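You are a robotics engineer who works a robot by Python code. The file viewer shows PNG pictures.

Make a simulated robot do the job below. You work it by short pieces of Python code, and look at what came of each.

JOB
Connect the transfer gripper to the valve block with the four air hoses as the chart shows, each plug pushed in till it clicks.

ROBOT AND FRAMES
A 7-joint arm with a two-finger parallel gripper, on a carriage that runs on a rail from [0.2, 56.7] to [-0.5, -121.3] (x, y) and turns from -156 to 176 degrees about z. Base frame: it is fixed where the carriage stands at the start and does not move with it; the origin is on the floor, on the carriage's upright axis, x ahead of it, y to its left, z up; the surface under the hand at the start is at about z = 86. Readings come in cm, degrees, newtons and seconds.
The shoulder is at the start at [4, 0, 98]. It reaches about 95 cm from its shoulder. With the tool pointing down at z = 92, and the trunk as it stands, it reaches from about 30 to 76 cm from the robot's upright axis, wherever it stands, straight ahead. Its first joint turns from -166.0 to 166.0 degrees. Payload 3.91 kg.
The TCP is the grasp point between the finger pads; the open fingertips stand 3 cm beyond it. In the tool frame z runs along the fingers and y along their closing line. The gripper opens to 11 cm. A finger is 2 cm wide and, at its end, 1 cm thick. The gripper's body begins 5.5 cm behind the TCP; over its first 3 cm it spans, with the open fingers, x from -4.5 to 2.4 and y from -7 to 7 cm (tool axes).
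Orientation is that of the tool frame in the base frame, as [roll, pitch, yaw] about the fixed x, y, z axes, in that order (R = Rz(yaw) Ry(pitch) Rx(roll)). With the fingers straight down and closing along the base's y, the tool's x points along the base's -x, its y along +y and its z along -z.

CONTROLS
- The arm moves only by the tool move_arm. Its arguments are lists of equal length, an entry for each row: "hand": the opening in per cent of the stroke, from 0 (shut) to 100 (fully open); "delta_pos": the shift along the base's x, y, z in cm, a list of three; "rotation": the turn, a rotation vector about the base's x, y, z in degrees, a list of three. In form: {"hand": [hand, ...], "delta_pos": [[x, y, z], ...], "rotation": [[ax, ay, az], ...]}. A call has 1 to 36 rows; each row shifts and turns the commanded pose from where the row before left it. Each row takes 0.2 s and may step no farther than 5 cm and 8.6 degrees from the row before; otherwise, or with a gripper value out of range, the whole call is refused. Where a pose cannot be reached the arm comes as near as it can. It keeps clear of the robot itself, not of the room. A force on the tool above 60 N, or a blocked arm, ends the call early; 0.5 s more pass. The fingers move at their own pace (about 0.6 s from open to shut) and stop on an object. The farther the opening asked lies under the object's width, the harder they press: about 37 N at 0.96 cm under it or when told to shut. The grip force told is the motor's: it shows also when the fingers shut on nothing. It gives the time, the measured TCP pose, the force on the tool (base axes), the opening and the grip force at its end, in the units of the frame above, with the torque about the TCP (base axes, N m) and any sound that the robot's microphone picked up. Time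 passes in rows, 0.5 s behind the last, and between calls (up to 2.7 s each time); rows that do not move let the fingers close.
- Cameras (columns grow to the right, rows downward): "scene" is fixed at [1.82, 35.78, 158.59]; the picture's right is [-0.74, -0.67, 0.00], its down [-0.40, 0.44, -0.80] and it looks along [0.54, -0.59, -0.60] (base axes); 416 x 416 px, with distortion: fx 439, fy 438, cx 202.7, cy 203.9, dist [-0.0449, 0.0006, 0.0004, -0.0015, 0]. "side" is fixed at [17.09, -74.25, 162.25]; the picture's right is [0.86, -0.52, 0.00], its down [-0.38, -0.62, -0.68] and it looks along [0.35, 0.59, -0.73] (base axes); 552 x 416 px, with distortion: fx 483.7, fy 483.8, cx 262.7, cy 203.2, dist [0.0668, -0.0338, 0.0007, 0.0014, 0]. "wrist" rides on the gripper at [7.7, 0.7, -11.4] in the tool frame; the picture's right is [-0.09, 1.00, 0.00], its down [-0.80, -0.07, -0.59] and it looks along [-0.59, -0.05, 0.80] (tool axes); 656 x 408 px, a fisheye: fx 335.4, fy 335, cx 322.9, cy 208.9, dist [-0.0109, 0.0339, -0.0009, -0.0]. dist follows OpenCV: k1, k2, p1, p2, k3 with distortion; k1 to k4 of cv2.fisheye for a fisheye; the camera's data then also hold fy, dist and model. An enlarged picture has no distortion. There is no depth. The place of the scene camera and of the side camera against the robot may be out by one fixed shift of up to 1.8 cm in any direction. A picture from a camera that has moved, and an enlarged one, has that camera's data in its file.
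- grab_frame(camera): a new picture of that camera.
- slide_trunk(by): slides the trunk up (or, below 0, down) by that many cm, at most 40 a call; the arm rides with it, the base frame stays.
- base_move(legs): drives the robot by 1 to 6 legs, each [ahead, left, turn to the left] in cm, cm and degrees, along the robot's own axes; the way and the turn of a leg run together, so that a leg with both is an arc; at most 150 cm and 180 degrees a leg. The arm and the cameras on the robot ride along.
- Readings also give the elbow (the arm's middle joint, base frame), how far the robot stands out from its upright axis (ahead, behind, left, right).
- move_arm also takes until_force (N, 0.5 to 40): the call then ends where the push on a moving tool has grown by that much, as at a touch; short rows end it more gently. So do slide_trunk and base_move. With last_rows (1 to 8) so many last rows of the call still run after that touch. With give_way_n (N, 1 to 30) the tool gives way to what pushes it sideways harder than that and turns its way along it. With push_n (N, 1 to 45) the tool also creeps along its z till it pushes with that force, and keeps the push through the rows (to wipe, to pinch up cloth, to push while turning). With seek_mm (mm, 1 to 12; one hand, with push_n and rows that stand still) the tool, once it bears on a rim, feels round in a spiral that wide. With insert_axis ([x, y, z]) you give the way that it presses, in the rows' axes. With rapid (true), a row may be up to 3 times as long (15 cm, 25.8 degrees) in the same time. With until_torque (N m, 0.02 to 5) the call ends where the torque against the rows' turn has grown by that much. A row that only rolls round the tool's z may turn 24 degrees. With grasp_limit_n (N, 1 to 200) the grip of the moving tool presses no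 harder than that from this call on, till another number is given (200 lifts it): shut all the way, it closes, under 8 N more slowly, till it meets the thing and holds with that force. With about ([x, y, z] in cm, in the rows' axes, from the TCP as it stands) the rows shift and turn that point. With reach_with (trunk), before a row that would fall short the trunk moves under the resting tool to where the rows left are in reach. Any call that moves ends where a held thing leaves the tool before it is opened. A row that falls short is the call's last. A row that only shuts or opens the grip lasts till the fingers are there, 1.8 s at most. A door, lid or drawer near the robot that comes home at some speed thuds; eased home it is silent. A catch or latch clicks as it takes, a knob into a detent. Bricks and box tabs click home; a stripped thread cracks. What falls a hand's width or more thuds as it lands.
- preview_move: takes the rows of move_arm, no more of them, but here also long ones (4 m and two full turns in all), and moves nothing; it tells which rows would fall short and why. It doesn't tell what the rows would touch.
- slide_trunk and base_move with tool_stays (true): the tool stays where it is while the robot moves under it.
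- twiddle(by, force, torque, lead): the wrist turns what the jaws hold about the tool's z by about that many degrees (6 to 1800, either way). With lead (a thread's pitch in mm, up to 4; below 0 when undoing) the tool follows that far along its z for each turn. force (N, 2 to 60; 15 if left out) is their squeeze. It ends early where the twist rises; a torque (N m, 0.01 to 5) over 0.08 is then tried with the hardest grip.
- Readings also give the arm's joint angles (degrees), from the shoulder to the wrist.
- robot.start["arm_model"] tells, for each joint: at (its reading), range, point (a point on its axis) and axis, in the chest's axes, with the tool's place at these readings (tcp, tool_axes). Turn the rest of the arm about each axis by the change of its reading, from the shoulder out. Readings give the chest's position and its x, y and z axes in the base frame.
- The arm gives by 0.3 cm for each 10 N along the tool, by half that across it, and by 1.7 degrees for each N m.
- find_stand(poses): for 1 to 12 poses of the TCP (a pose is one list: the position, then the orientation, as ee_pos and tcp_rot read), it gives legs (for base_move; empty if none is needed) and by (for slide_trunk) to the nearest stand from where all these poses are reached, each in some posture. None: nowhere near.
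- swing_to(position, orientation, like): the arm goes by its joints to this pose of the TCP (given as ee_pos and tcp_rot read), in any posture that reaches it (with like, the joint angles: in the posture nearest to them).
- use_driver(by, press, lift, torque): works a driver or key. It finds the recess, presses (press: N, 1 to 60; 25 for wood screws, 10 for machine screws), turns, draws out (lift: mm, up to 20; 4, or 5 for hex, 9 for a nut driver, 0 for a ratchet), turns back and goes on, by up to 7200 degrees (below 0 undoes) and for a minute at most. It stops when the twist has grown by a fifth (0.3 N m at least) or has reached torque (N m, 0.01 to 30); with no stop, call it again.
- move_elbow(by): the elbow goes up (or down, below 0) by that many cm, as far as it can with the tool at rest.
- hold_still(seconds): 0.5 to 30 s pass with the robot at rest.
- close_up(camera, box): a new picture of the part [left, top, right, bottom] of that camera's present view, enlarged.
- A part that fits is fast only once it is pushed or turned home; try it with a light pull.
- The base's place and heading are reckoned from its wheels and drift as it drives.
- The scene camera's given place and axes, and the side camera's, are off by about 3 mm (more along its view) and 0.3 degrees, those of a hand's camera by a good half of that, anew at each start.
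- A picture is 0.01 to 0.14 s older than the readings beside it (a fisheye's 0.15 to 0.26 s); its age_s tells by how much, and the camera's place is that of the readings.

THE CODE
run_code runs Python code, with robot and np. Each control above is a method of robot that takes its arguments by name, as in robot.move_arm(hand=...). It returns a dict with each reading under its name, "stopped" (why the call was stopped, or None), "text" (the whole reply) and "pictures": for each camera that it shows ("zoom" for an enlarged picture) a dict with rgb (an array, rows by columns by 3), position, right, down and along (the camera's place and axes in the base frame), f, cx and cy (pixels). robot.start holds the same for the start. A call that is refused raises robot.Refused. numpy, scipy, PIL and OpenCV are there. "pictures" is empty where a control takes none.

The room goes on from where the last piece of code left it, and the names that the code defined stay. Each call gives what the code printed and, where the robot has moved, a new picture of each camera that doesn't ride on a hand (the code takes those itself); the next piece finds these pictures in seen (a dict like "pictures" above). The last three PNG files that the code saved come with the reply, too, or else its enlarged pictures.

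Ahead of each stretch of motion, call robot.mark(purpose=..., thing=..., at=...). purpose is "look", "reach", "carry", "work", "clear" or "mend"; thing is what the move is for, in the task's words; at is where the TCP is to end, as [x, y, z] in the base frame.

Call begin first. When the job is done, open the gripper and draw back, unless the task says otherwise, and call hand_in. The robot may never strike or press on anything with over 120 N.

Request:
begin()

```text
The code runs in /workdir/runs/start0.
time_s: 0.0
ee_pos: [39.21, -15.47, 127.66]
tcp_rot: [-179.9, 0.0, -179.9]
contact_force: [0.6, 0.3, 0.1]
ft_torque: [0.02, 0.0, -0.01]
width: 10.99
gripper_force: 0.1
joint angles: [8.8, 1.0, -15.1, 75.4, 0.3, 103.6, -23.8]
elbow: [8.13, -1.81, 135.9]
trunk travel left (down, up): [-42.5, 16.5]
robot x, y, heading: [-0.1, 0.2, -0.0]
stands out: [44.4, 20.9, 77.8, 142.3]
chest position: [-0.0, -0.04, 97.99]
chest axes: [[1.0, 0.0, 0.0], [0.0, 1.0, 0.0], [0.0, 0.0, 1.0]]
at 0 s; pictures: scene, side
```

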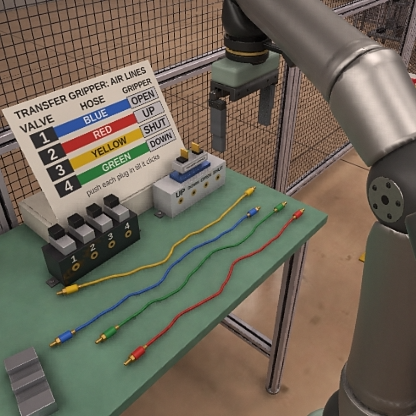

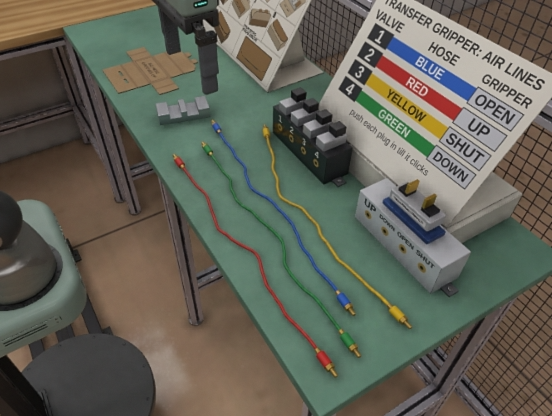

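```python
import numpy as np, cv2, json
from PIL import Image
print(robot.start.keys())
for k,v in robot.start.items():
    if k!='pictures': print(k, v)
for k,p in robot.start['pictures'].items():
    print(k, {a:b for a,b in p.items() if a!='rgb'})
w=robot.grab_frame(camera='wrist')
print(w.keys(), w['pictures'].keys())
p=w['pictures']['wrist']; print({a:b for a,b in p.items() if a!='rgb'})
Image.fromarray(p['rgb']).save('w0.png')
z=robot.close_up(camera='side', box=[340,160,490,310]); Image.fromarray(z['pictures']['zoom']['rgb']).save('z1.png')
print({a:b for a,b in z['pictures']['zoom'].items() if a!='rgb'}, z['pictures']['zoom']['rgb'].shape)
z=robot.close_up(camera='scene', box=[30,180,160,310]); Image.fromarray(z['pictures']['zoom']['rgb']).save('z2.png')
```

```text
dict_keys(['stopped', 'text', 'time_s', 'ee_pos', 'tcp_rot', 'contact_force', 'ft_torque', 'width', 'gripper_force', 'joint angles', 'elbow', 'trunk travel left (down, up)', 'robot x, y, heading', 'stands out', 'chest position', 'chest axes', 'pictures', 'arm_model'])
stopped None
text time_s: 0.0
ee_pos: [39.21, -15.47, 127.66]
tcp_rot: [-179.9, 0.0, -179.9]
contact_force: [0.6, 0.3, 0.1]
ft_torque: [0.02, 0.0, -0.01]
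width: 10.99
gripper_force: 0.1
joint angles: [8.8, 1.0, -15.1, 75.4, 0.3, 103.6, -23.8]
elbow: [8.13, -1.81, 135.9]
trunk travel left (down, up): [-42.5, 16.5]
robot x, y, heading: [-0.1, 0.2, -0.0]
stands out: [44.4, 20.9, 77.8, 142.3]
chest position: [-0.0, -0.04, 97.99]
chest axes: [[1.0, 0.0, 0.0], [0.0, 1.0, 0.0], [0.0, 0.0, 1.0]]
time_s 0.0
ee_pos [39.21, -15.47, 127.66]
tcp_rot [-179.9, 0.0, -179.9]
contact_force [0.6, 0.3, 0.1]
ft_torque [0.02, 0.0, -0.01]
width 10.99
gripper_force 0.1
joint angles [8.8, 1.0, -15.1, 75.4, 0.3, 103.6, -23.8]
elbow [8.13, -1.81, 135.9]
trunk travel left (down, up) [-42.5, 16.5]
robot x, y, heading [-0.1, 0.2, -0.0]
stands out [44.4, 20.9, 77.8, 142.3]
chest position [-0.0, -0.04, 97.99]
chest axes [[1.0, 0.0, 0.0], [0.0, 1.0, 0.0], [0.0, 0.0, 1.0]]
arm_model {'at': [8.76, 1.0, -15.1, 75.43, 0.26, 103.6, -23.81], 'range': [[-164.0, 164.0], [-84.0, 118.0], [-147.0, 147.0], [2.0, 147.0], [-164.0, 164.0], [-115.0, 115.0], [-172.0, 172.0]], 'point': [[4.0, 0.0, -16.0], [4.0, 0.0, 0.0], [4.2, -0.03, 11.4], [8.11, -1.63, 37.93], [17.55, -5.77, 44.31], [39.32, -15.38, 50.07], [39.32, -15.38, 43.07]], 'axis': [[0.0, 0.0, -1.0], [0.1524, 0.9883, 0.0], [0.0172, -0.0027, 0.9998], [0.4046, 0.9145, -0.0045], [0.8893, -0.3922, 0.2352], [0.4036, 0.9149, -0.0002], [0.0, -0.0002, -1.0]], 'slides': [False, False, False, False, False, False, False], 'tcp': [39.32, -15.38, 29.57], 'tool_axes': [[-1.0, -0.0002, 0.0], [-0.0002, 1.0, -0.0002], [0.0, -0.0002, -1.0]]}
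scene {'position': array([  1.82,  35.78, 158.59]), 'right': array([-0.7407, -0.6719,  0.    ]), 'down': array([-0.4028,  0.4441, -0.8003]), 'along': array([ 0.5377, -0.5928, -0.5996]), 'f': 439.0, 'cx': 202.7, 'cy': 203.9, 'fy': 438.0, 'dist': array([-0.0449,  0.0006,  0.0004, -0.0015,  0.    ]), 'model': 'radial', 'age_s': 0.047}
wrist {'position': array([ 31.6 , -14.54, 139.04]), 'right': array([ 8.650e-02,  9.962e-01, -7.000e-04]), 'down': array([ 0.7996, -0.069 ,  0.5966]), 'along': array([ 0.5943, -0.0522, -0.8026]), 'f': 335.4, 'cx': 322.9, 'cy': 208.9, 'fy': 335.0, 'dist': array([-0.0109,  0.0339, -0.0009, -0.    ]), 'model': 'fisheye', 'age_s': 0.242}
side {'position': array([ 17.09, -74.25, 162.25]), 'right': array([ 0.8563, -0.5166,  0.    ]), 'down': array([-0.3764, -0.624 , -0.6848]), 'along': array([ 0.3537,  0.5863, -0.7287]), 'f': 483.7, 'cx': 262.7, 'cy': 203.2, 'fy': 483.8, 'dist': array([ 0.0668, -0.0338,  0.0007,  0.0014,  0.    ]), 'model': 'radial', 'age_s': 0.073}
dict_keys(['stopped', 'text', 'taken', 'pictures']) dict_keys(['wrist'])
{'position': array([ 31.6 , -14.54, 139.04]), 'right': array([ 8.650e-02,  9.962e-01, -7.000e-04]), 'down': array([ 0.7996, -0.069 ,  0.5966]), 'along': array([ 0.5943, -0.0522, -0.8026]), 'f': 335.4, 'cx': 322.9, 'cy': 208.9, 'fy': 335.0, 'dist': array([-0.0109,  0.0339, -0.0009, -0.    ]), 'model': 'fisheye', 'age_s': 0.242}
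{'position': array([ 17.09, -74.25, 162.25]), 'right': array([ 0.8563, -0.5166,  0.    ]), 'down': array([-0.3764, -0.624 , -0.6848]), 'along': array([ 0.3537,  0.5863, -0.7287]), 'f': 1352.5, 'cx': -144.7, 'cy': 120.3, 'age_s': 0.073} (417, 552, 3)
at 0 s; pictures: w0.png, z1.png, z2.png
```

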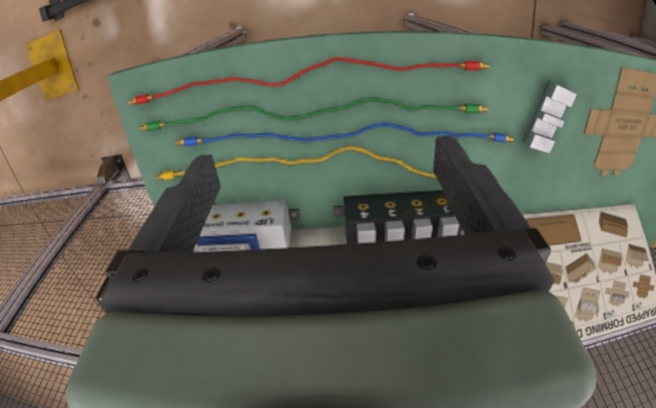

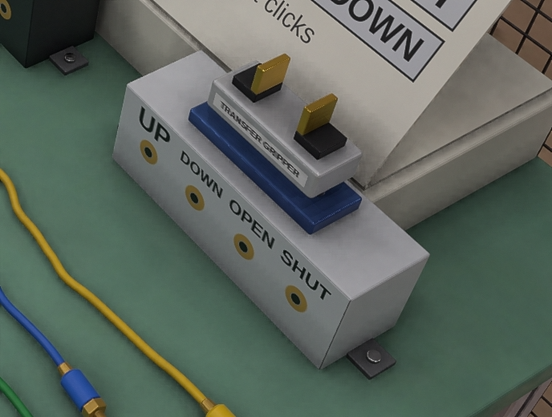

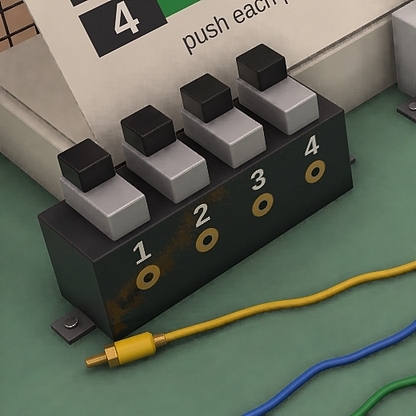

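```python
def zoom(cam, box, name=None):
    z=robot.close_up(camera=cam, box=[int(b) for b in box])['pictures']['zoom']
    if name: Image.fromarray(z['rgb']).save(name)
    return z
Z={}
Z['chart']=zoom('side',[330,0,552,220],'a.png')
Z['s_valve']=zoom('side',[255,80,365,190],'b.png')
Z['c_grip']=zoom('scene',[145,135,235,225],'c.png')
```

```text
at 0 s; pictures: a.png, b.png, c.png
```

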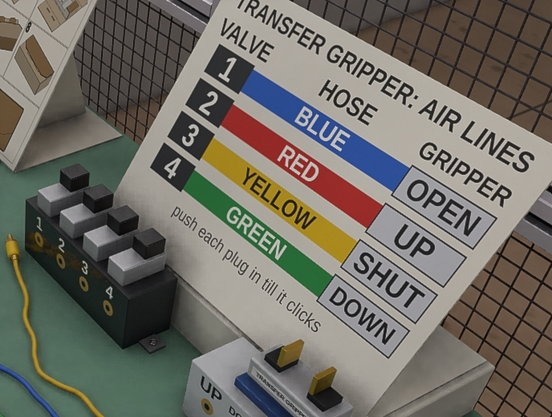

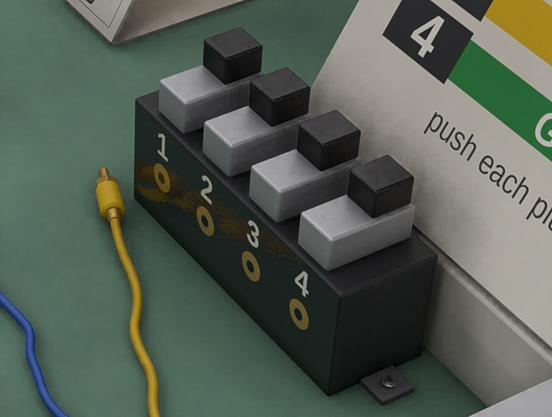

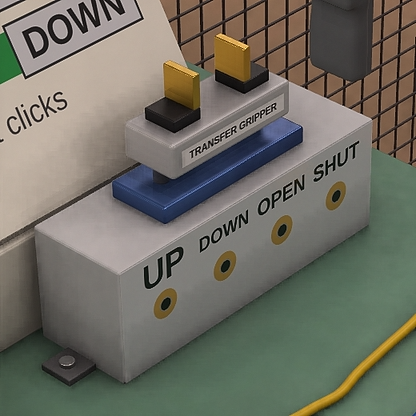

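```python
Z['w_left']=zoom('wrist',[110,80,230,200],'a.png')
Z['w_right']=zoom('wrist',[430,45,550,165],'b.png')
Z['w_ports']=zoom('wrist',[190,140,470,260],'c.png')
for k in ['w_left','w_right','w_ports']: print({a:b for a,b in Z[k].items() if a!='rgb'}, Z[k]['rgb'].shape)
```

```text
{'position': array([ 31.6 , -14.54, 139.04]), 'right': array([ 8.650e-02,  9.962e-01, -7.000e-04]), 'down': array([ 0.7996, -0.069 ,  0.5966]), 'along': array([ 0.5943, -0.0522, -0.8026]), 'f': 1325.2, 'cx': 1033.0, 'cy': 659.1, 'age_s': 0.242} (656, 656, 3)
{'position': array([ 31.6 , -14.54, 139.04]), 'right': array([ 8.650e-02,  9.962e-01, -7.000e-04]), 'down': array([ 0.7996, -0.069 ,  0.5966]), 'along': array([ 0.5943, -0.0522, -0.8026]), 'f': 1190.8, 'cx': -396.5, 'cy': 789.4, 'age_s': 0.242} (656, 656, 3)
{'position': array([ 31.6 , -14.54, 139.04]), 'right': array([ 8.650e-02,  9.962e-01, -7.000e-04]), 'down': array([ 0.7996, -0.069 ,  0.5966]), 'along': array([ 0.5943, -0.0522, -0.8026]), 'f': 727.3, 'cx': 309.2, 'cy': 349.1, 'age_s': 0.242} (656, 656, 3)
at 0 s; pictures: a.png, b.png, c.png
```

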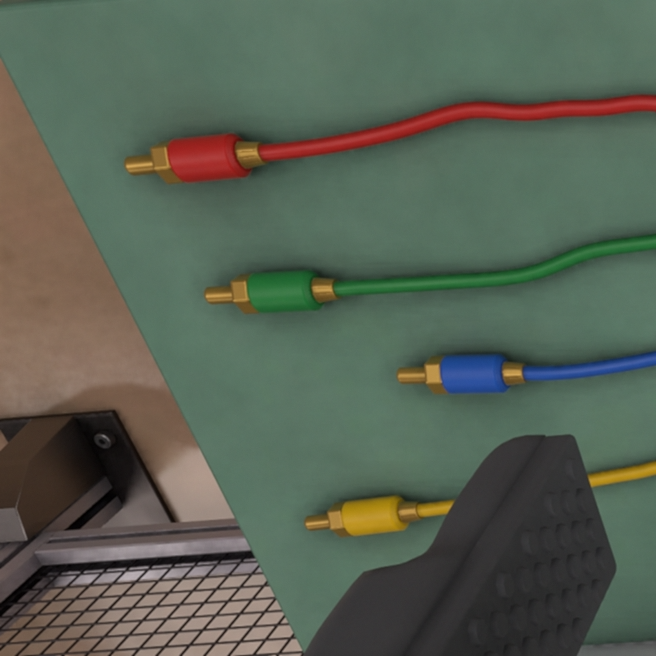

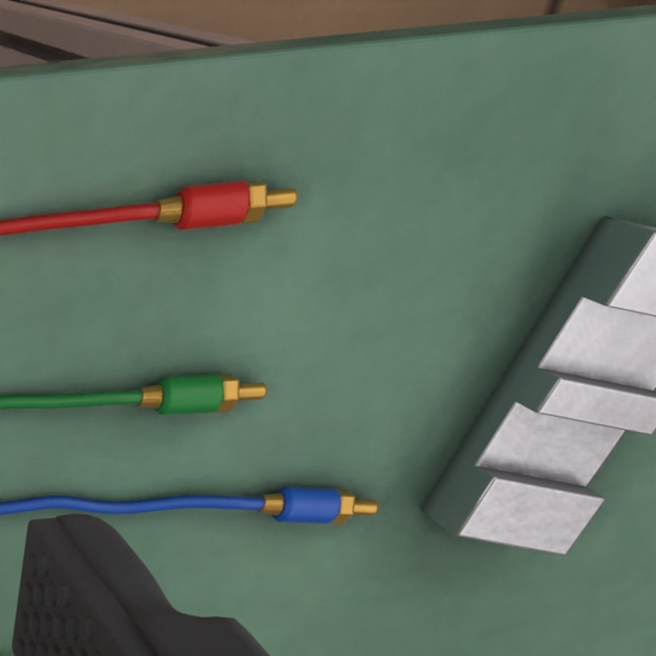

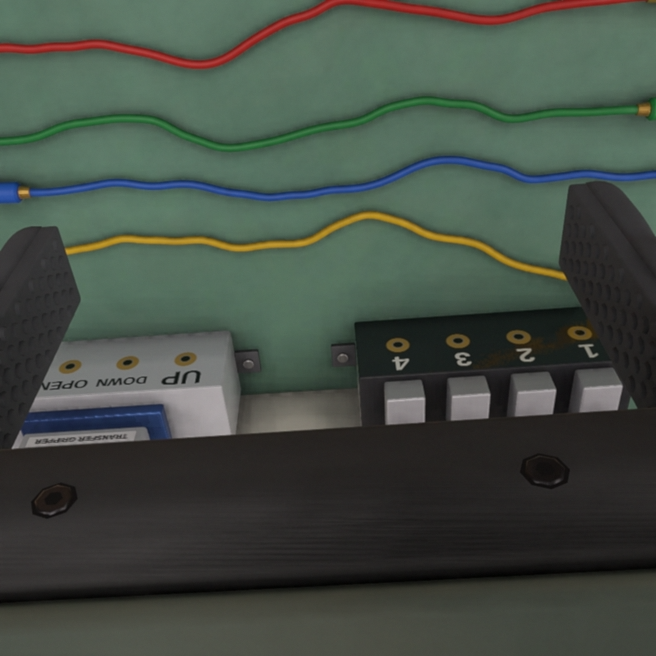

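```python
Z['s_R']=zoom('side',[305,280,425,385],'a.png')
Z['s_L']=zoom('side',[165,105,285,185],'b.png')
Z['c_L']=zoom('scene',[40,270,160,390],'c.png')
```

```text
at 0 s; pictures: a.png, b.png, c.png
```

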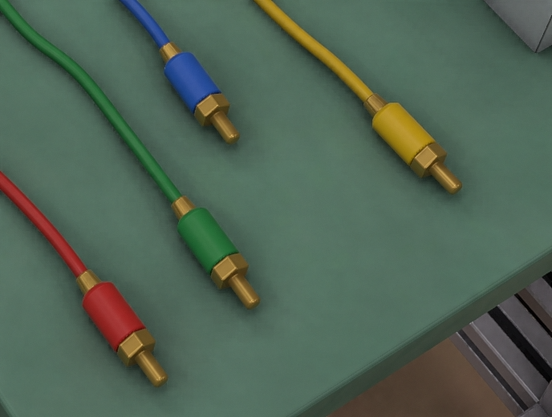

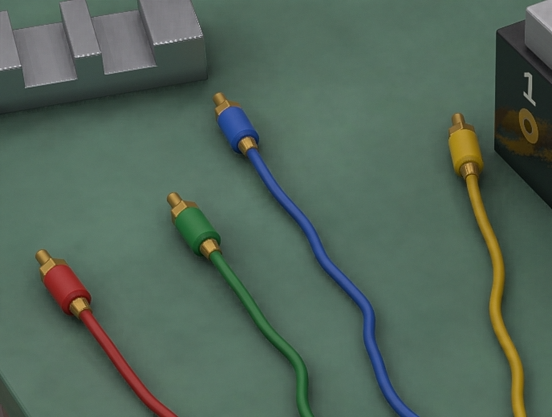

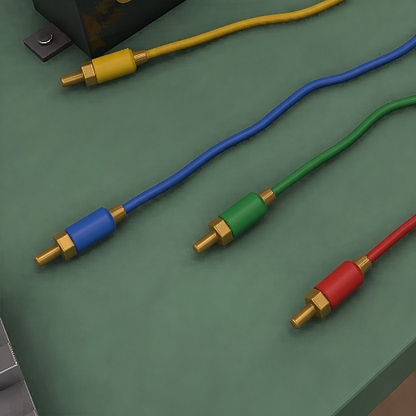

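```python
Z['c_R']=zoom('scene',[230,170,310,250],'a.png')
Z['s_grip']=zoom('side',[340,160,490,310])
Z['c_valve']=zoom('scene',[30,180,160,310])
def ray(p,u,v):
    if p.get('model')=='fisheye':
        K=np.array([[p['f'],0,p['cx']],[0,p['fy'],p['cy']],[0,0,1]])
        x,y=cv2.fisheye.undistortPoints(np.array([[[u,v]]],float),K,np.array(p['dist']))[0,0]
    elif p.get('model')=='radial':
        K=np.array([[p['f'],0,p['cx']],[0,p['fy'],p['cy']],[0,0,1]])
        x,y=cv2.undistortPoints(np.array([[[u,v]]],float),K,np.array(p['dist']))[0,0]
    else:
        x=(u-p['cx'])/p['f']; y=(v-p['cy'])/p.get('fy',p['f'])
    d=np.array(p['along'])+x*np.array(p['right'])+y*np.array(p['down'])
    return np.array(p['position'],float), d/np.linalg.norm(d)
def tri(*obs):
    A=np.zeros((3,3)); b=np.zeros(3); rs=[ray(*o) for o in obs]
    for o,d in rs:
        M=np.eye(3)-np.outer(d,d); A+=M; b+=M@o
    X=np.linalg.solve(A,b)
    return X, [round(float(np.linalg.norm((np.eye(3)-np.outer(d,d))@(X-o))),2) for o,d in rs]
def onplane(p,u,v,val,ax=2):
    o,d=ray(p,u,v); return o+d*(val-o[ax])/d[ax]
def proj(p,X):
    q=np.array(X,float)-p['position']; c=np.array([q@p['right'],q@p['down'],q@p['along']])
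    if p.get('model') in('fisheye','radial'):
        K=np.array([[p['f'],0,p['cx']],[0,p['fy'],p['cy']],[0,0,1]])
        if p['model']=='fisheye':
            return cv2.fisheye.projectPoints(c.reshape(1,1,3),np.zeros(3),np.zeros(3),K,np.array(p['dist']))[0][0,0]
        return cv2.projectPoints(c.reshape(1,1,3),np.zeros(3),np.zeros(3),K,np.array(p['dist']))[0][0,0]
    return np.array([p['cx']+p['f']*c[0]/c[2],p['cy']+p.get('fy',p['f'])*c[1]/c[2]])
np.set_printoptions(precision=2,suppress=True,linewidth=150)
ports={
'1':[('c_valve',148,277),('s_valve',162,178),('w_ports',580,332)],
'2':[('c_valve',207,240),('s_valve',205,220),('w_ports',519,337)],
'3':[('c_valve',262,205),('s_valve',251,266),('w_ports',458,341)],
'4':[('c_valve',314,171),('s_valve',299,314),('w_ports',398,345)],
'UP':[('c_grip',165,304),('s_grip',149,152),('w_ports',185,359)],
'DOWN':[('c_grip',225,266),('s_grip',195,198),('w_ports',127,363)],
'OPEN':[('c_grip',282,230),('s_grip',244,247),('w_ports',70,367)],
'SHUT':[('c_grip',336,196),('s_grip',296,299)]}
for k,o in ports.items():
    oo=[(Z[a],u,v) for a,u,v in o]
    print(k,tri(*oo[:2]), tri(*oo) if len(oo)>2 else '')
```

```text
1 (array([68.85,  3.57, 89.63]), [0.05, 0.05]) (array([68.56,  4.03, 89.76]), [0.36, 0.57, 0.81])
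2 (array([68.82, -1.41, 89.68]), [0.07, 0.07]) (array([68.6 , -0.93, 89.76]), [0.38, 0.52, 0.77])
3 (array([68.87, -6.4 , 89.63]), [0.04, 0.04]) (array([68.69, -5.93, 89.65]), [0.39, 0.47, 0.75])
4 (array([ 68.88, -11.42,  89.68]), [0.02, 0.02]) (array([ 68.73, -10.94,  89.62]), [0.43, 0.44, 0.74])
UP (array([ 68.84, -29.46,  89.67]), [0.01, 0.01]) (array([ 68.82, -29.1 ,  89.45]), [0.43, 0.29, 0.63])
DOWN (array([ 68.82, -34.49,  89.7 ]), [0.03, 0.03]) (array([ 68.82, -34.16,  89.44]), [0.43, 0.25, 0.6])
OPEN (array([ 68.8 , -39.52,  89.71]), [0.05, 0.05]) (array([ 68.84, -39.21,  89.42]), [0.44, 0.22, 0.59])
SHUT (array([ 68.79, -44.52,  89.72]), [0.06, 0.06])
at 0 s; pictures: a.png
```

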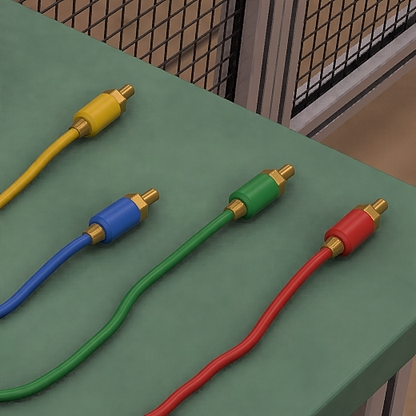

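```python
# tip (stem end) and tail (ferrule end) of each plug
pl={
'redR_tip':[('s_R',159,379),('c_R',383,204),('w_left',127,165)],
'redR_tail':[('s_R',83,275),('c_R',328,252),('w_left',260,153)],
'greenR_tip':[('s_R',252,302),('c_R',291,169),('w_left',207,295)],
'greenR_tail':[('s_R',178,200),('c_R',230,214),('w_left',335,289)],
'blueR_tip':[('s_R',233,137),('c_R',155,193),('w_left',399,376)],
'blueR_tail':[('s_R',166,46),('c_R',88,238),('w_left',525,373)],
'yelR_tip':[('s_R',455,187),('c_R',131,89),('w_left',306,523)],
'yelR_tail':[('s_R',370,98),('c_R',75,133),('w_left',416,511)],
'redL_tip':[('s_L',41,253),('c_L',295,324),('w_right',296,197)],
'redL_tail':[('s_L',84,311),('c_L',369,259),('w_right',160,212)],
'greenL_tip':[('s_L',172,196),('c_L',197,249),('w_right',266,391)],
'greenL_tail':[('s_L',213,252),('c_L',272,193),('w_right',141,398)],
'blueL_tip':[('s_L',219,96),('c_L',39,262),('w_right',377,508)],
'blueL_tail':[('s_L',251,149),('c_L',124,210),('w_right',263,504)],
'yelL_tip':[('s_L',457,116),('c_L',63,82)],
'yelL_tail':[('s_L',470,174),('c_L',147,55)],
}
P={}; W=[]
for k,o in list(pl.items())+list(ports.items()):
    oo=[(Z[a],u,v) for a,u,v in o]
    X,r=tri(*oo[:2]); P[k]=X
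    if len(oo)>2: W.append((k,X,ray(*oo[2])))
    print(k,X,r)
A=np.zeros((3,3)); b=np.zeros(3)
for k,X,(o,d) in W:
    M=np.eye(3)-np.outer(d,d); A+=M; b+=M@(o-X)
sh=np.linalg.solve(A,b); print('shift',sh)
for k,X,(o,d) in W:
    M=np.eye(3)-np.outer(d,d); print(k, M@(X+sh-o))
```

```text
redR_tip [ 44.34 -51.71  86.77] [0.1, 0.1]
redR_tail [ 44.32 -46.47  86.71] [0.08, 0.08]
greenR_tip [ 49.58 -51.06  86.77] [0.09, 0.09]
greenR_tail [ 49.81 -45.75  86.7 ] [0.07, 0.07]
blueR_tip [ 53.73 -44.57  86.72] [0.07, 0.07]
blueR_tail [ 54.06 -39.26  86.68] [0.05, 0.05]
yelR_tip [ 60.41 -51.43  86.71] [0.07, 0.07]
yelR_tail [ 60.24 -46.14  86.61] [0.05, 0.05]
redL_tip [43.85 10.86 86.6 ] [0.1, 0.1]
redL_tail [43.83  5.51 86.79] [0.1, 0.1]
greenL_tip [51.65 11.51 86.57] [0.1, 0.1]
greenL_tail [51.43  6.26 86.7 ] [0.08, 0.08]
blueL_tip [57.68 17.97 86.49] [0.17, 0.17]
blueL_tail [56.98 12.76 86.63] [0.15, 0.15]
yelL_tip [68.11  9.64 86.5 ] [0.11, 0.11]
yelL_tail [65.96  4.79 86.68] [0.14, 0.14]
1 [68.85  3.57 89.63] [0.05, 0.05]
2 [68.82 -1.41 89.68] [0.07, 0.07]
3 [68.87 -6.4  89.63] [0.04, 0.04]
4 [ 68.88 -11.42  89.68] [0.02, 0.02]
UP [ 68.84 -29.46  89.67] [0.01, 0.01]
DOWN [ 68.82 -34.49  89.7 ] [0.03, 0.03]
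OPEN [ 68.8  -39.52  89.71] [0.05, 0.05]
SHUT [ 68.79 -44.52  89.72] [0.06, 0.06]
shift [-0.64  1.18  0.23]
redR_tip [ 0.05 -0.02  0.03]
redR_tail [ 0.02 -0.03  0.02]
greenR_tip [ 0.05 -0.06  0.06]
greenR_tail [ 0.06 -0.02  0.03]
blueR_tip [ 0.07 -0.02  0.04]
blueR_tail [ 0.05 -0.05  0.04]
yelR_tip [0.11 0.02 0.04]
yelR_tail [ 0.1   0.11 -0.01]
redL_tip [-0.1  -0.05 -0.05]
redL_tail [-0.16 -0.04 -0.05]
greenL_tip [-0.09 -0.09 -0.08]
greenL_tail [-0.13  0.07 -0.02]
blueL_tip [-0.08 -0.11 -0.11]
blueL_tail [-0.1   0.03 -0.03]
1 [ 0.02 -0.01  0.01]
2 [-0.03  0.03 -0.02]
3 [-0.01  0.06  0.  ]
4 [0.03 0.04 0.02]
UP [0.06 0.07 0.02]
DOWN [0.06 0.05 0.02]
OPEN [ 0.04 -0.    0.03]
at 0 s; pictures: none, as the robot has not moved
```

```python
def T2(a,b): 
    X,r=tri((Z[a[0]],a[1],a[2]),(Z[b[0]],b[1],b[2])); return X+sh, r
print('valve front top left',T2(('c_valve',97,263),('s_valve',136,98)))
print('valve front bot left',T2(('c_valve',113,338),('s_valve',135,197)))
print('valve front top right',T2(('c_valve',346,112),('s_valve',340,296)))
print('valve front bot right',T2(('c_valve',353,188),('s_valve',329,396)))
print('valve1 grey front top left',T2(('c_valve',104,216),('s_valve',159,80)))
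print('valve1 grey front top right',T2(('c_valve',149,196),('s_valve',186,104)))
print('valve4 grey front top right',T2(('c_valve',319,95),('s_valve',331,241)))
print('valve4 black front top right',T2(('c_valve',286,58),('s_valve',374,189)))
print('valve1 black front top left',T2(('c_valve',76,168),('s_valve',204,40)))
print('grip front top left',T2(('c_grip',118,274),('s_grip',127,83)))
print('grip front bot left',T2(('c_grip',126,384),('s_grip',113,158)))
print('grip front top right',T2(('c_grip',372,119),('s_grip',351,301)))
print('grip front bot right',T2(('c_grip',369,226),('s_grip',322,368)))
print('blue front top left',T2(('c_grip',164,211),('s_grip',190,113)))
print('grey front top left',T2(('c_grip',171,146),('s_grip',212,84)))
print('grey front top right',T2(('c_grip',290,82),('s_grip',308,180)))
print('jaw top front',T2(('c_grip',192,73),('s_grip',257,70)))
zoom('scene',[190,10,310,160],'a.png'); zoom('side',[140,0,250,100],'b.png'); Z['c_yL']=zoom('scene',[40,250,110,320],'c.png')
```

```text
valve front top left (array([68.18,  8.07, 93.8 ]), [0.19, 0.19])
valve front bot left (array([68.47,  8.12, 86.08]), [0.1, 0.1])
valve front top right (array([ 68.13, -13.66,  93.79]), [0.13, 0.13])
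valve front bot right (array([ 68.3 , -13.69,  85.96]), [0.05, 0.05])
valve1 grey front top left (array([68.9 ,  6.36, 96.16]), [0.04, 0.04])
valve1 grey front top right (array([68.65,  3.16, 96.19]), [0.18, 0.18])
valve4 grey front top right (array([ 68.63, -11.77,  96.22]), [0.11, 0.11])
valve4 black front top right (array([ 71.6 , -11.38,  98.38]), [0.13, 0.13])
valve1 black front top left (array([71.92,  6.  , 98.29]), [0.12, 0.12])
grip front top left (array([ 68.25, -24.78,  93.87]), [0.01, 0.01])
grip front bot left (array([ 68.25, -24.95,  85.99]), [0.0, 0.0])
grip front top right (array([ 68.25, -46.79,  93.84]), [0.11, 0.11])
grip front bot right (array([ 68.33, -46.79,  85.99]), [0.07, 0.07])
blue front top left (array([ 69.58, -29.9 ,  94.8 ]), [0.11, 0.11])
grey front top left (array([ 69.8 , -30.92,  98.5 ]), [0.19, 0.19])
grey front top right (array([ 69.3 , -40.47,  98.62]), [0.28, 0.28])
jaw top front (array([ 70.53, -33.52, 101.73]), [0.26, 0.26])
at 0 s; pictures: a.png, b.png, c.png
```

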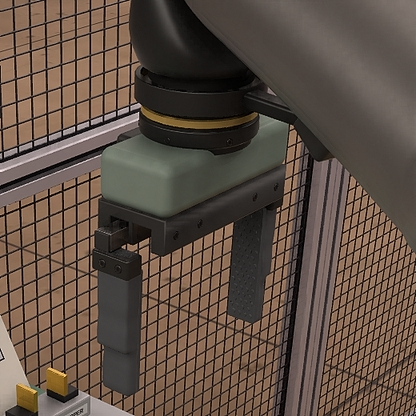

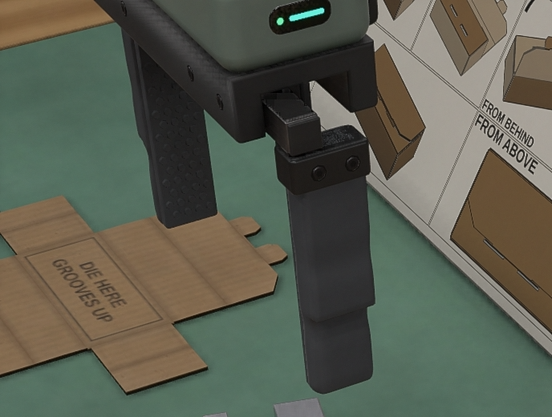

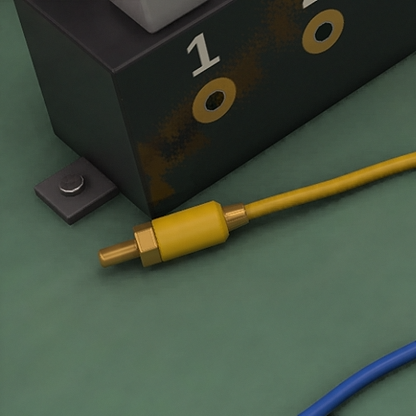

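```python
from scipy.spatial.transform import Rotation as Rot, Slerp
def shifted(p):
    q=dict(p)
    if np.linalg.norm(np.array(p['position'])[2]-160)<5: q['position']=np.array(p['position'])+sh
    return q
def projN(p,X):
    q=X-np.array(p['position']); c=np.stack([q@p['right'],q@p['down'],q@p['along']],-1)
    if p.get('model') in('fisheye','radial'):
        K=np.array([[p['f'],0,p['cx']],[0,p['fy'],p['cy']],[0,0,1]])
        cc=c.reshape(-1,1,3).astype(float)
        if p['model']=='fisheye': r=cv2.fisheye.projectPoints(cc,np.zeros(3),np.zeros(3),K,np.array(p['dist']))[0]
        else: r=cv2.projectPoints(cc,np.zeros(3),np.zeros(3),K,np.array(p['dist']))[0]
        return r.reshape(X.shape[:-1]+(2,))
    return np.stack([p['cx']+p['f']*c[...,0]/c[...,2],p['cy']+p['f']*c[...,1]/c[...,2]],-1)
def ortho(p,c,half=(5,5),s=60,z=86.85,grid=1):
    # picture: up=+x, left=+y
    xs=c[0]+half[0]-np.arange(int(2*half[0]*s))/s; ys=c[1]+half[1]-np.arange(int(2*half[1]*s))/s
    X=np.stack(np.broadcast_arrays(xs[:,None],ys[None,:],z),-1).astype(float)
    uv=projN(p,X).astype(np.float32)
    im=cv2.remap(p['rgb'],uv[...,0],uv[...,1],cv2.INTER_LINEAR).copy()
    if grid:
        ov=im.copy()
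        for x in np.arange(np.ceil(xs[-1]/grid)*grid,xs[0],grid):
            r=int(round((xs[0]-x)*s)); cv2.line(ov,(0,r),(im.shape[1],r),(255,255,255),1); cv2.putText(im,'%g'%x,(2,r-2),0,0.4,(255,255,255),1)
        for y in np.arange(np.ceil(ys[-1]/grid)*grid,ys[0],grid):
            r=int(round((ys[0]-y)*s)); cv2.line(ov,(r,0),(r,im.shape[0]),(255,255,255),1); cv2.putText(im,'%g'%y,(r+2,12),0,0.4,(255,255,255),1)
        im=cv2.addWeighted(im,0.75,ov,0.25,0)
    return im
Image.fromarray(ortho(Z['w_right'],(43.3,9.5),(2,4),100)).save('a.png')
Image.fromarray(ortho(shifted(robot.start['pictures']['side']),(55,-17),(20,40),12,grid=5)).save('b.png')
TH=20.
def Rtool(psi,th=TH):
    p=np.radians(psi); t=np.radians(th); a=np.array([np.cos(p),np.sin(p),0]); k=np.array([0,0,1.])
    z=-k*np.cos(t)+a*np.sin(t); x=-(a*np.cos(t)+k*np.sin(t)); return np.stack([x,np.cross(z,x),z],1)
def eul(R): return Rot.from_matrix(R).as_euler('xyz',degrees=True)
G=2.55
def tcp_of(g,psi,th=TH): return np.array(g,float)-G*Rtool(psi,th)[:,2]
last=robot.start
def cur(): return np.array(last['ee_pos'],float), Rot.from_euler('xyz',last['tcp_rot'],degrees=True).as_matrix()
def prev(poses):
    p,R=cur(); dp=[];dr=[]
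    for q,S in poses:
        dp.append(list(map(float,q-p))); dr.append(list(map(float,Rot.from_matrix(S@R.T).as_rotvec(degrees=True)))); p,R=q,S
    return robot.preview_move(hand=[30]*len(dp),delta_pos=dp,rotation=dr)
def GP(x,y,z,psi): return (tcp_of((x,y,z),psi),Rtool(psi))
r=prev([GP(59.7,-47.2,93,-88),GP(59.7,-47.2,86.85,-88),GP(53,-53,93,-60),GP(62,-43.3,90,0),GP(66.5,-43.3,90,0),GP(60,-43.3,97,0)])
print(r['text'])
```

```text
every row is in reach
at 0 s; pictures: scene, side, a.png, b.png
```

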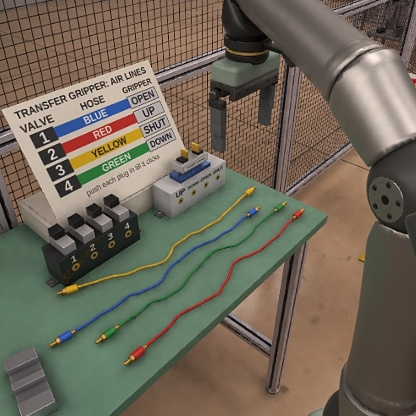

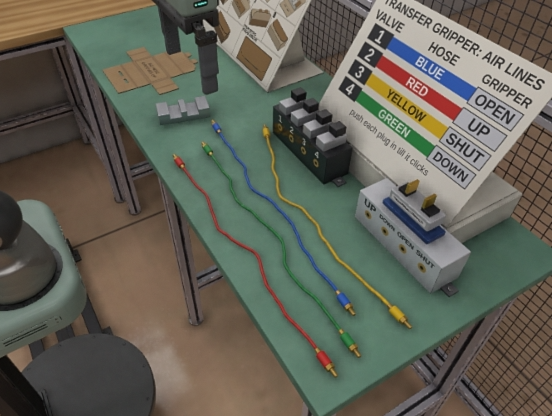

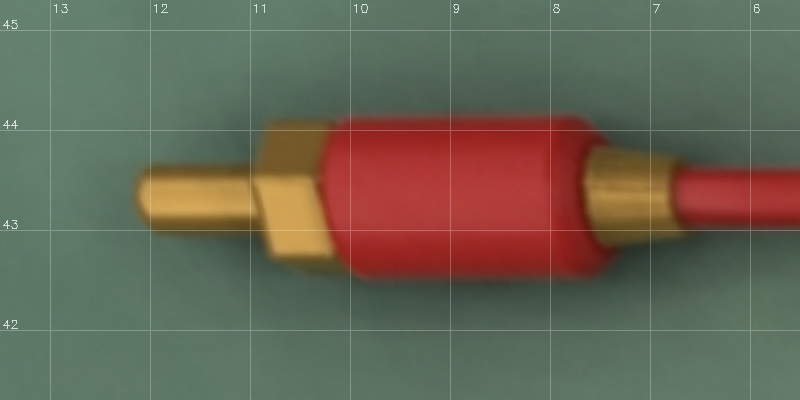

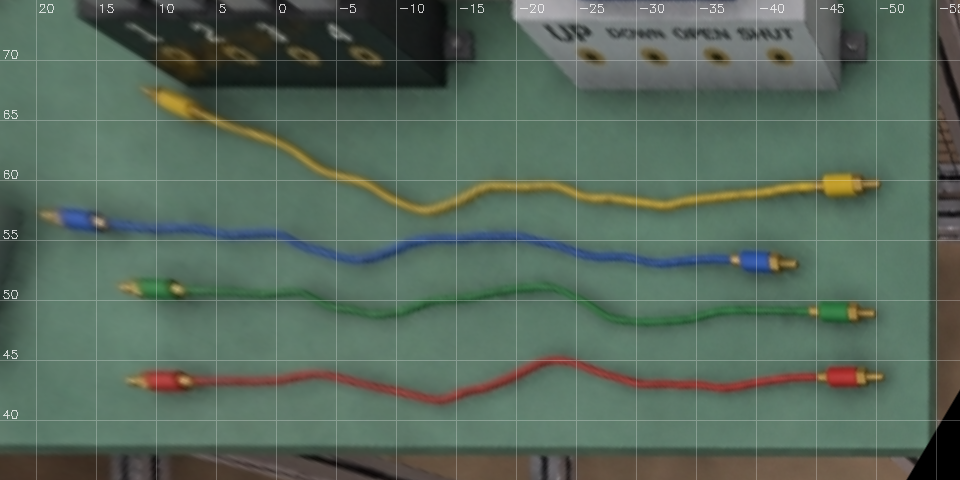

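```python
from scipy.interpolate import PchipInterpolator
HAND=100.
def plan(wps,vmax=4.0,wmax=7.5,start=None,ease=True,minrows=1):
    p0,R0=start or cur()
    ps=np.array([p0]+[w[0] for w in wps]); Rs=Rot.from_matrix([R0]+[w[1] for w in wps])
    seg=[max(np.linalg.norm(ps[i+1]-ps[i])/vmax,np.degrees((Rs[i+1]*Rs[i].inv()).magnitude())/wmax,1e-3) for i in range(len(wps))]
    t=np.r_[0,np.cumsum(seg)]
    f=PchipInterpolator(t,ps) if len(wps)>1 else (lambda s: ps[0]+np.outer(s/t[-1],ps[1]-ps[0]))
    sl=Slerp(t,Rs)
    n=max(minrows,int(np.ceil(t[-1]))+(2 if ease else 0))
    while True:
        w=np.ones(n)
        if ease and n>=4: w[0]=w[-1]=0.35; w[1]=w[-2]=0.75
        s=np.clip(np.r_[0,np.cumsum(w)]/w.sum()*t[-1],0,t[-1])
        pp=f(s); rr=sl(s)
        dp=np.diff(pp,axis=0); dr=(rr[1:]*rr[:-1].inv()).as_rotvec(degrees=True)
        if np.linalg.norm(dp,axis=1).max()<4.9 and np.linalg.norm(dr,axis=1).max()<8.5: return dp,dr
        n+=1
def show(r):
    print(' | '.join(l for l in r['text'].split('\n') if not l.startswith(('chest','stands','trunk','robot x','elbow'))))
def rows(dp,dr,hand,**kw):
    global last,HAND
    n=len(dp); h=list(hand) if np.ndim(hand) else [hand]*n
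    last=robot.move_arm(hand=[float(x) for x in h],delta_pos=np.array(dp,float).tolist(),rotation=np.array(dr,float).tolist(),**kw)
    HAND=h[-1]; show(last); return last
def go(wps,hand=None,vmax=4.0,wmax=7.5,ease=True,minrows=1,**kw):
    dp,dr=plan(wps,vmax,wmax,ease=ease,minrows=minrows)
    if hand is None: hand=HAND
    assert len(dp)<=36,len(dp)
    return rows(dp,dr,hand,**kw)
def mark(purpose,thing,at): robot.mark(purpose=purpose,thing=thing,at=[round(float(x),2) for x in at])
def wrist(name=None):
    p=robot.grab_frame(camera='wrist')['pictures']['wrist']
    if name: Image.fromarray(p['rgb']).save(name)
    return p
def wzoom(X,half=60,name=None):
    p=wrist(); u,v=proj(p,X); u=np.clip(u,half,656-half); v=np.clip(v,half,408-half)
    return zoom('wrist',[u-half,v-half,u+half,v+half],name)
def fzoom(cam,X,half=35,name=None):
    p=shifted(robot.start['pictures'][cam]); u,v=proj(p,X); H,Wd=p['rgb'].shape[:2]
    u=np.clip(u,half,Wd-half); v=np.clip(v,half,H-half)
    return shifted(zoom(cam,[u-half,v-half,u+half,v+half],name))
OPENW=33
tgt=GP(59.68,-47.0,86.8,-88.2)
mark('reach','yellow hose, gripper-side plug',tgt[0])
pre=GP(59.66,-46.4,91.0,-88.2)
mid=(np.array([57.5,-42.5,102.]),Rtool(-80))
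dp,dr=plan([mid,pre]); n=len(dp); print(n)
rows(dp,dr,np.r_[np.linspace(100,OPENW,n-4),[OPENW]*4])
w=wrist('a.png'); z1=wzoom((59.68,-47.3,86.8),60,'b.png')
Image.fromarray(ortho(z1,(59.7,-47.5),(3,4.5),80,z=86.8)).save('c.png')
```

```text
16
time_s: 3.7 | ee_pos: [59.73, -45.2, 93.3] | tcp_rot: [180.0, 20.3, 91.9] | contact_force: [-0.7, -0.1, -0.7] | ft_torque: [-0.02, -0.02, -0.01] | width: 3.6 | gripper_force: 0.1 | joint angles: [20.4, 53.8, -31.8, 55.9, 11.1, 61.5, 46.4] | joints allow a turn about the tool's z of: [140.0, -240.0]
at 4 s; pictures: scene, side, a.png, b.png, c.png
```

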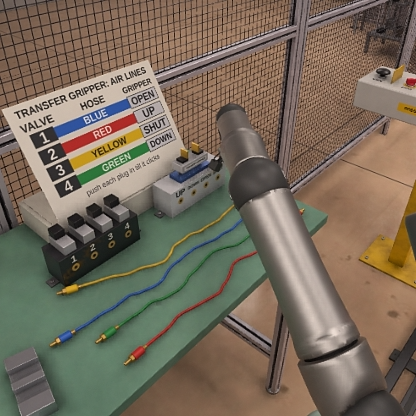

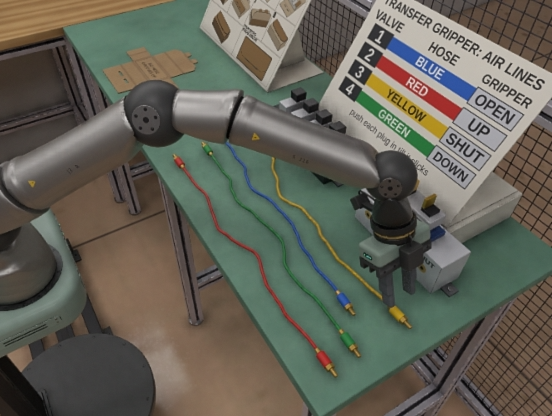

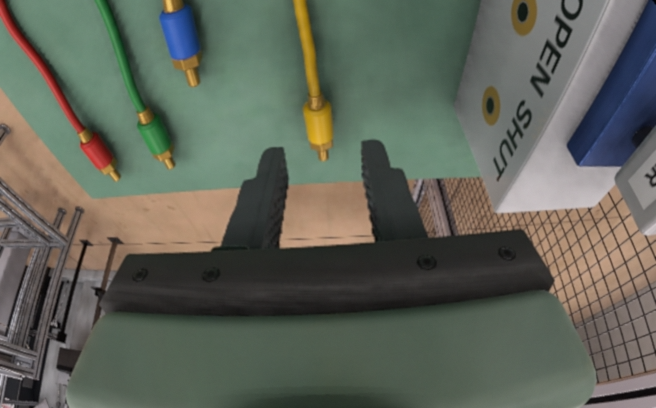

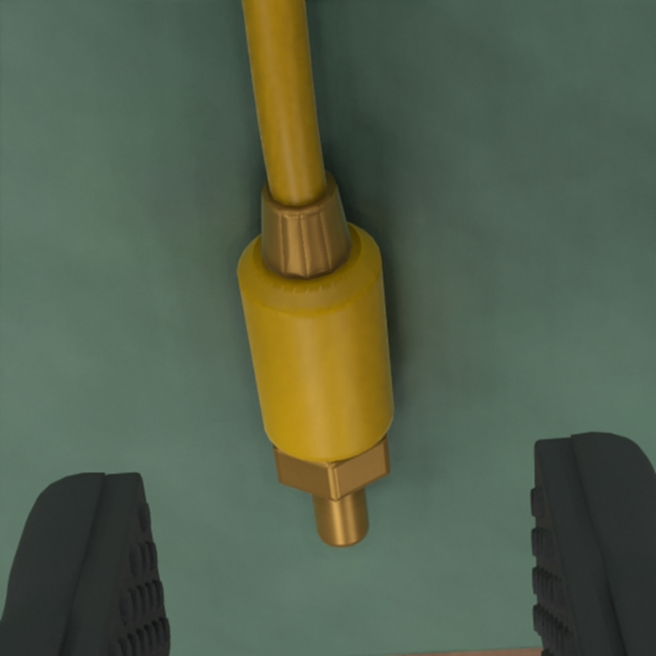

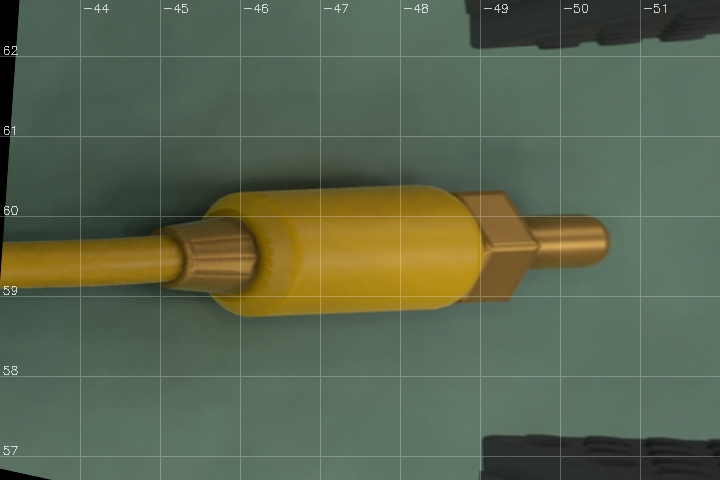

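```python
Z['w1_y']=z1
def ring(p,X,name=None):
    # centre of the brass ring near predicted X
    im=p['rgb'].astype(float); u,v=proj(p,X)
    hsv=cv2.cvtColor(p['rgb'],cv2.COLOR_RGB2HSV)
    m=((hsv[...,0]>10)&(hsv[...,0]<32)&(hsv[...,1]>95)&(hsv[...,2]>65)).astype(np.uint8)
    m=cv2.morphologyEx(m,cv2.MORPH_OPEN,np.ones((3,3),np.uint8))
    cs,_=cv2.findContours(m,cv2.RETR_EXTERNAL,cv2.CHAIN_APPROX_NONE)
    best=None
    for c in cs:
        if len(c)<30: continue
        e=cv2.fitEllipse(c); d=np.hypot(e[0][0]-u,e[0][1]-v)
        if best is None or d<best[0]: best=(d,e)
    if name:
        o=p['rgb'].copy(); cv2.ellipse(o,best[1],(255,0,0),1); cv2.drawMarker(o,(int(u),int(v)),(0,255,255)); Image.fromarray(o).save(name)
    return best[1]
PORT={k:P[k]+sh for k in ports}
OBS={k:[] for k in ports}
for k,nm in (('SHUT','a.png'),('OPEN','b.png')):
    z=wzoom(PORT[k],45); e=ring(z,PORT[k],nm); OBS[k].append((z,)+e[0]); print(k,e,PORT[k],onplane(z,*e[0],68.2,0))
print(tri(OBS['OPEN'][0],(Z['w_ports'],70,367)))
print('tip',tri((z1,342,527),(Z['w_left'],308,523)),'tail',tri((z1,298,192),(Z['w_left'],416,511)))
p,R=cur()
for uv in ((143,474),(535,442)):
    o,d=ray(z1,*uv); ot=R.T@(o-p); dt=R.T@d; print('finger corner at tool z=3',ot+dt*(3-ot[2])/dt[2], 'at x=1',ot+dt*(1-ot[0])/dt[0])
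print(R.T@(z1['position']-p), R.T@z1['along'],R.T@z1['right'])
```

```text
SHUT ((243.4182891845703, 380.3226623535156), (109.3782730102539, 223.36036682128906), 9.19478988647461) [ 68.15 -43.34  89.94] [ 68.2  -43.97  89.32]
OPEN ((266.2699890136719, 195.03829956054688), (133.41136169433594, 303.2385559082031), 23.350290298461914) [ 68.16 -38.34  89.93] [ 68.2  -38.77  89.36]
(array([ 68.9 , -39.01,  88.61]), [0.17, 0.17])
tip (array([ 59.7 , -50.21,  86.84]), [0.01, 0.01]) tail (array([ 59.48, -45.04,  86.91]), [0.0, 0.0])
finger corner at tool z=3 [ 0.79 -1.83  3.  ] at x=1 [ 1.   -1.75  2.55]
finger corner at tool z=3 [0.78 1.86 3.  ] at x=1 [1.   1.81 2.54]
[  7.56   0.57 -11.36] [-0.59 -0.05  0.8 ] [-0.09  1.   -0.  ]
at 4 s; pictures: a.png, b.png
```

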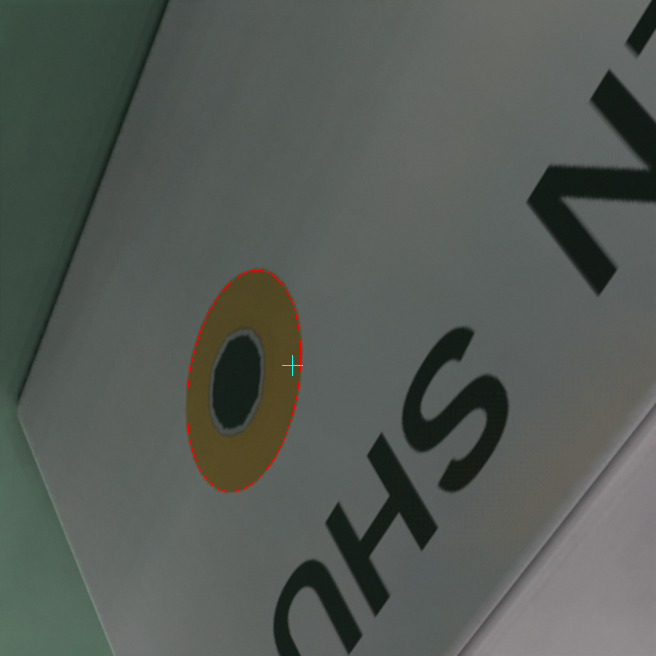

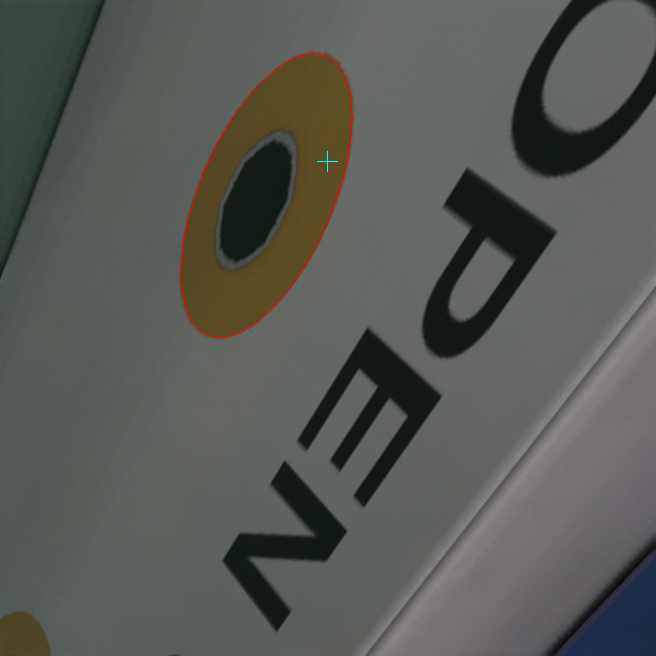

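```python
w0=robot.start['pictures']['wrist']
Rt0=np.array(robot.start['arm_model']['tool_axes']).T
def camR(p):
    M=np.stack([p['right'],p['down'],p['along']],1); u,s,vt=np.linalg.svd(M); return u@vt
MR=Rot.from_matrix(Rt0).as_matrix().T@camR(w0); MP=np.array([7.7,0.7,-11.4])
def toolpose(p):
    R=camR(p)@MR.T; return np.array(p['position'])-R@MP,R
def cur():
    return toolpose(wrist())
p,R=cur(); print(p,eul(R))
tgt=GP(59.58,-47.0,86.87,-87.8)
dp,dr=plan([tgt],vmax=1.5)
rows(dp,dr,OPENW,until_force=4)
p,R=cur(); print(p,eul(R),tgt[0], p+G*R[:,2])
z1=wzoom((59.58,-47.3,86.8),70,'b.png'); fzoom('side',(59.6,-47.5,87.5),35,'c.png')
```

```text
[ 59.64 -45.33  93.27] [179.73  20.12  91.82]
time_s: 5.9 | ee_pos: [59.73, -46.22, 89.22] | tcp_rot: [-179.8, 19.8, 92.1] | contact_force: [-1.3, 0.0, 0.8] | ft_torque: [0.03, -0.02, 0.01] | width: 3.6 | gripper_force: 0.1 | joint angles: [21.4, 56.9, -30.9, 56.2, 11.8, 58.5, 46.3] | joints allow a turn about the tool's z of: [140.0, -240.0]
[ 59.7  -46.18  89.33] [-179.91   19.75   91.9 ] [ 59.55 -46.13  89.27] [ 59.72 -47.04  86.93]
at 6 s; pictures: scene, side, b.png, c.png
```

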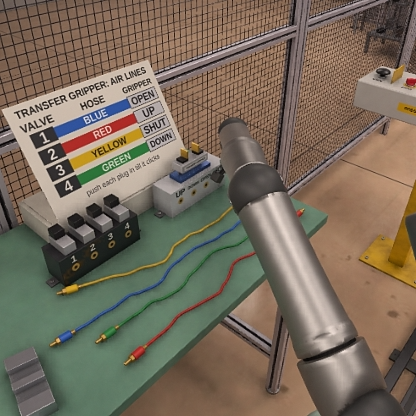

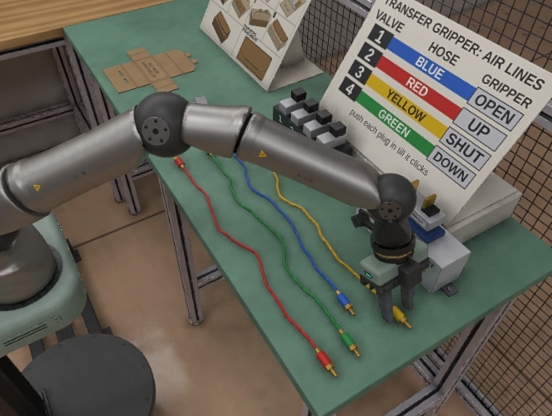

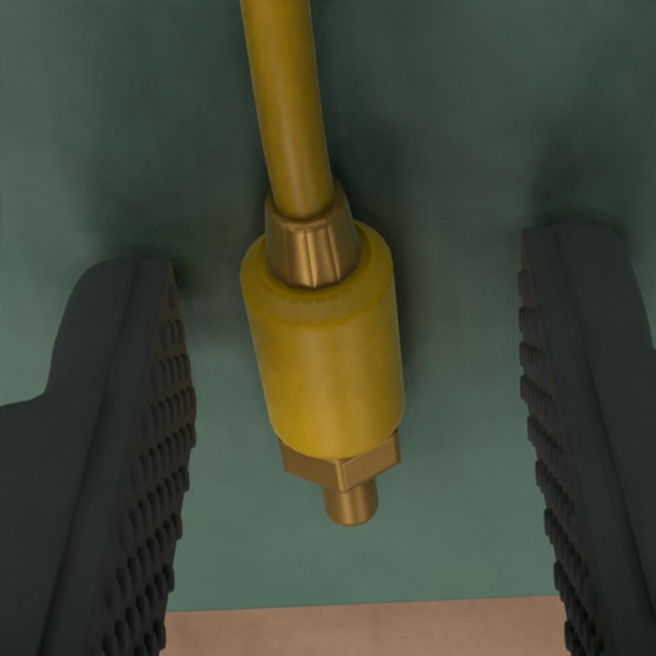

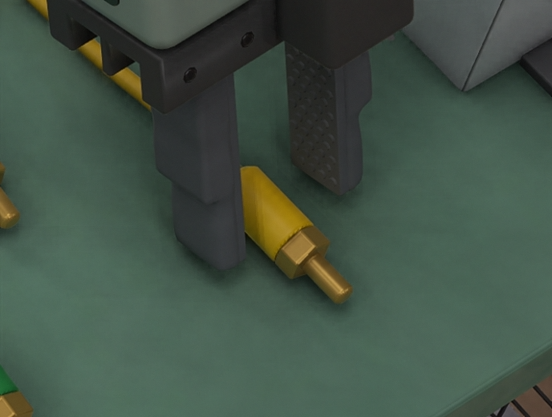

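```python
rows([[0,0,0]],[[0,0,0]],0)
pg,Rg=cur(); print(pg,eul(Rg))
HB=[253,125,393,265]
zh=zoom('wrist',HB,'b.png'); zs=fzoom('side',(59.6,-47.5,87.5),35,'c.png')
```

```text
time_s: 6.4 | ee_pos: [59.73, -46.21, 89.23] | tcp_rot: [-179.8, 19.8, 92.1] | contact_force: [-0.9, -0.7, 0.2] | mean force: [0.03, -0.16, 0.17] | ft_torque: [0.05, -0.02, 0.03] | width: 1.44 | gripper_force: 37.3 | joint angles: [21.4, 56.9, -30.9, 56.2, 11.7, 58.5, 46.3] | joints allow a turn about the tool's z of: [140.0, -240.0]
[ 59.7  -46.17  89.35] [-179.92   19.78   91.9 ]
at 6 s; pictures: scene, side, b.png, c.png
```

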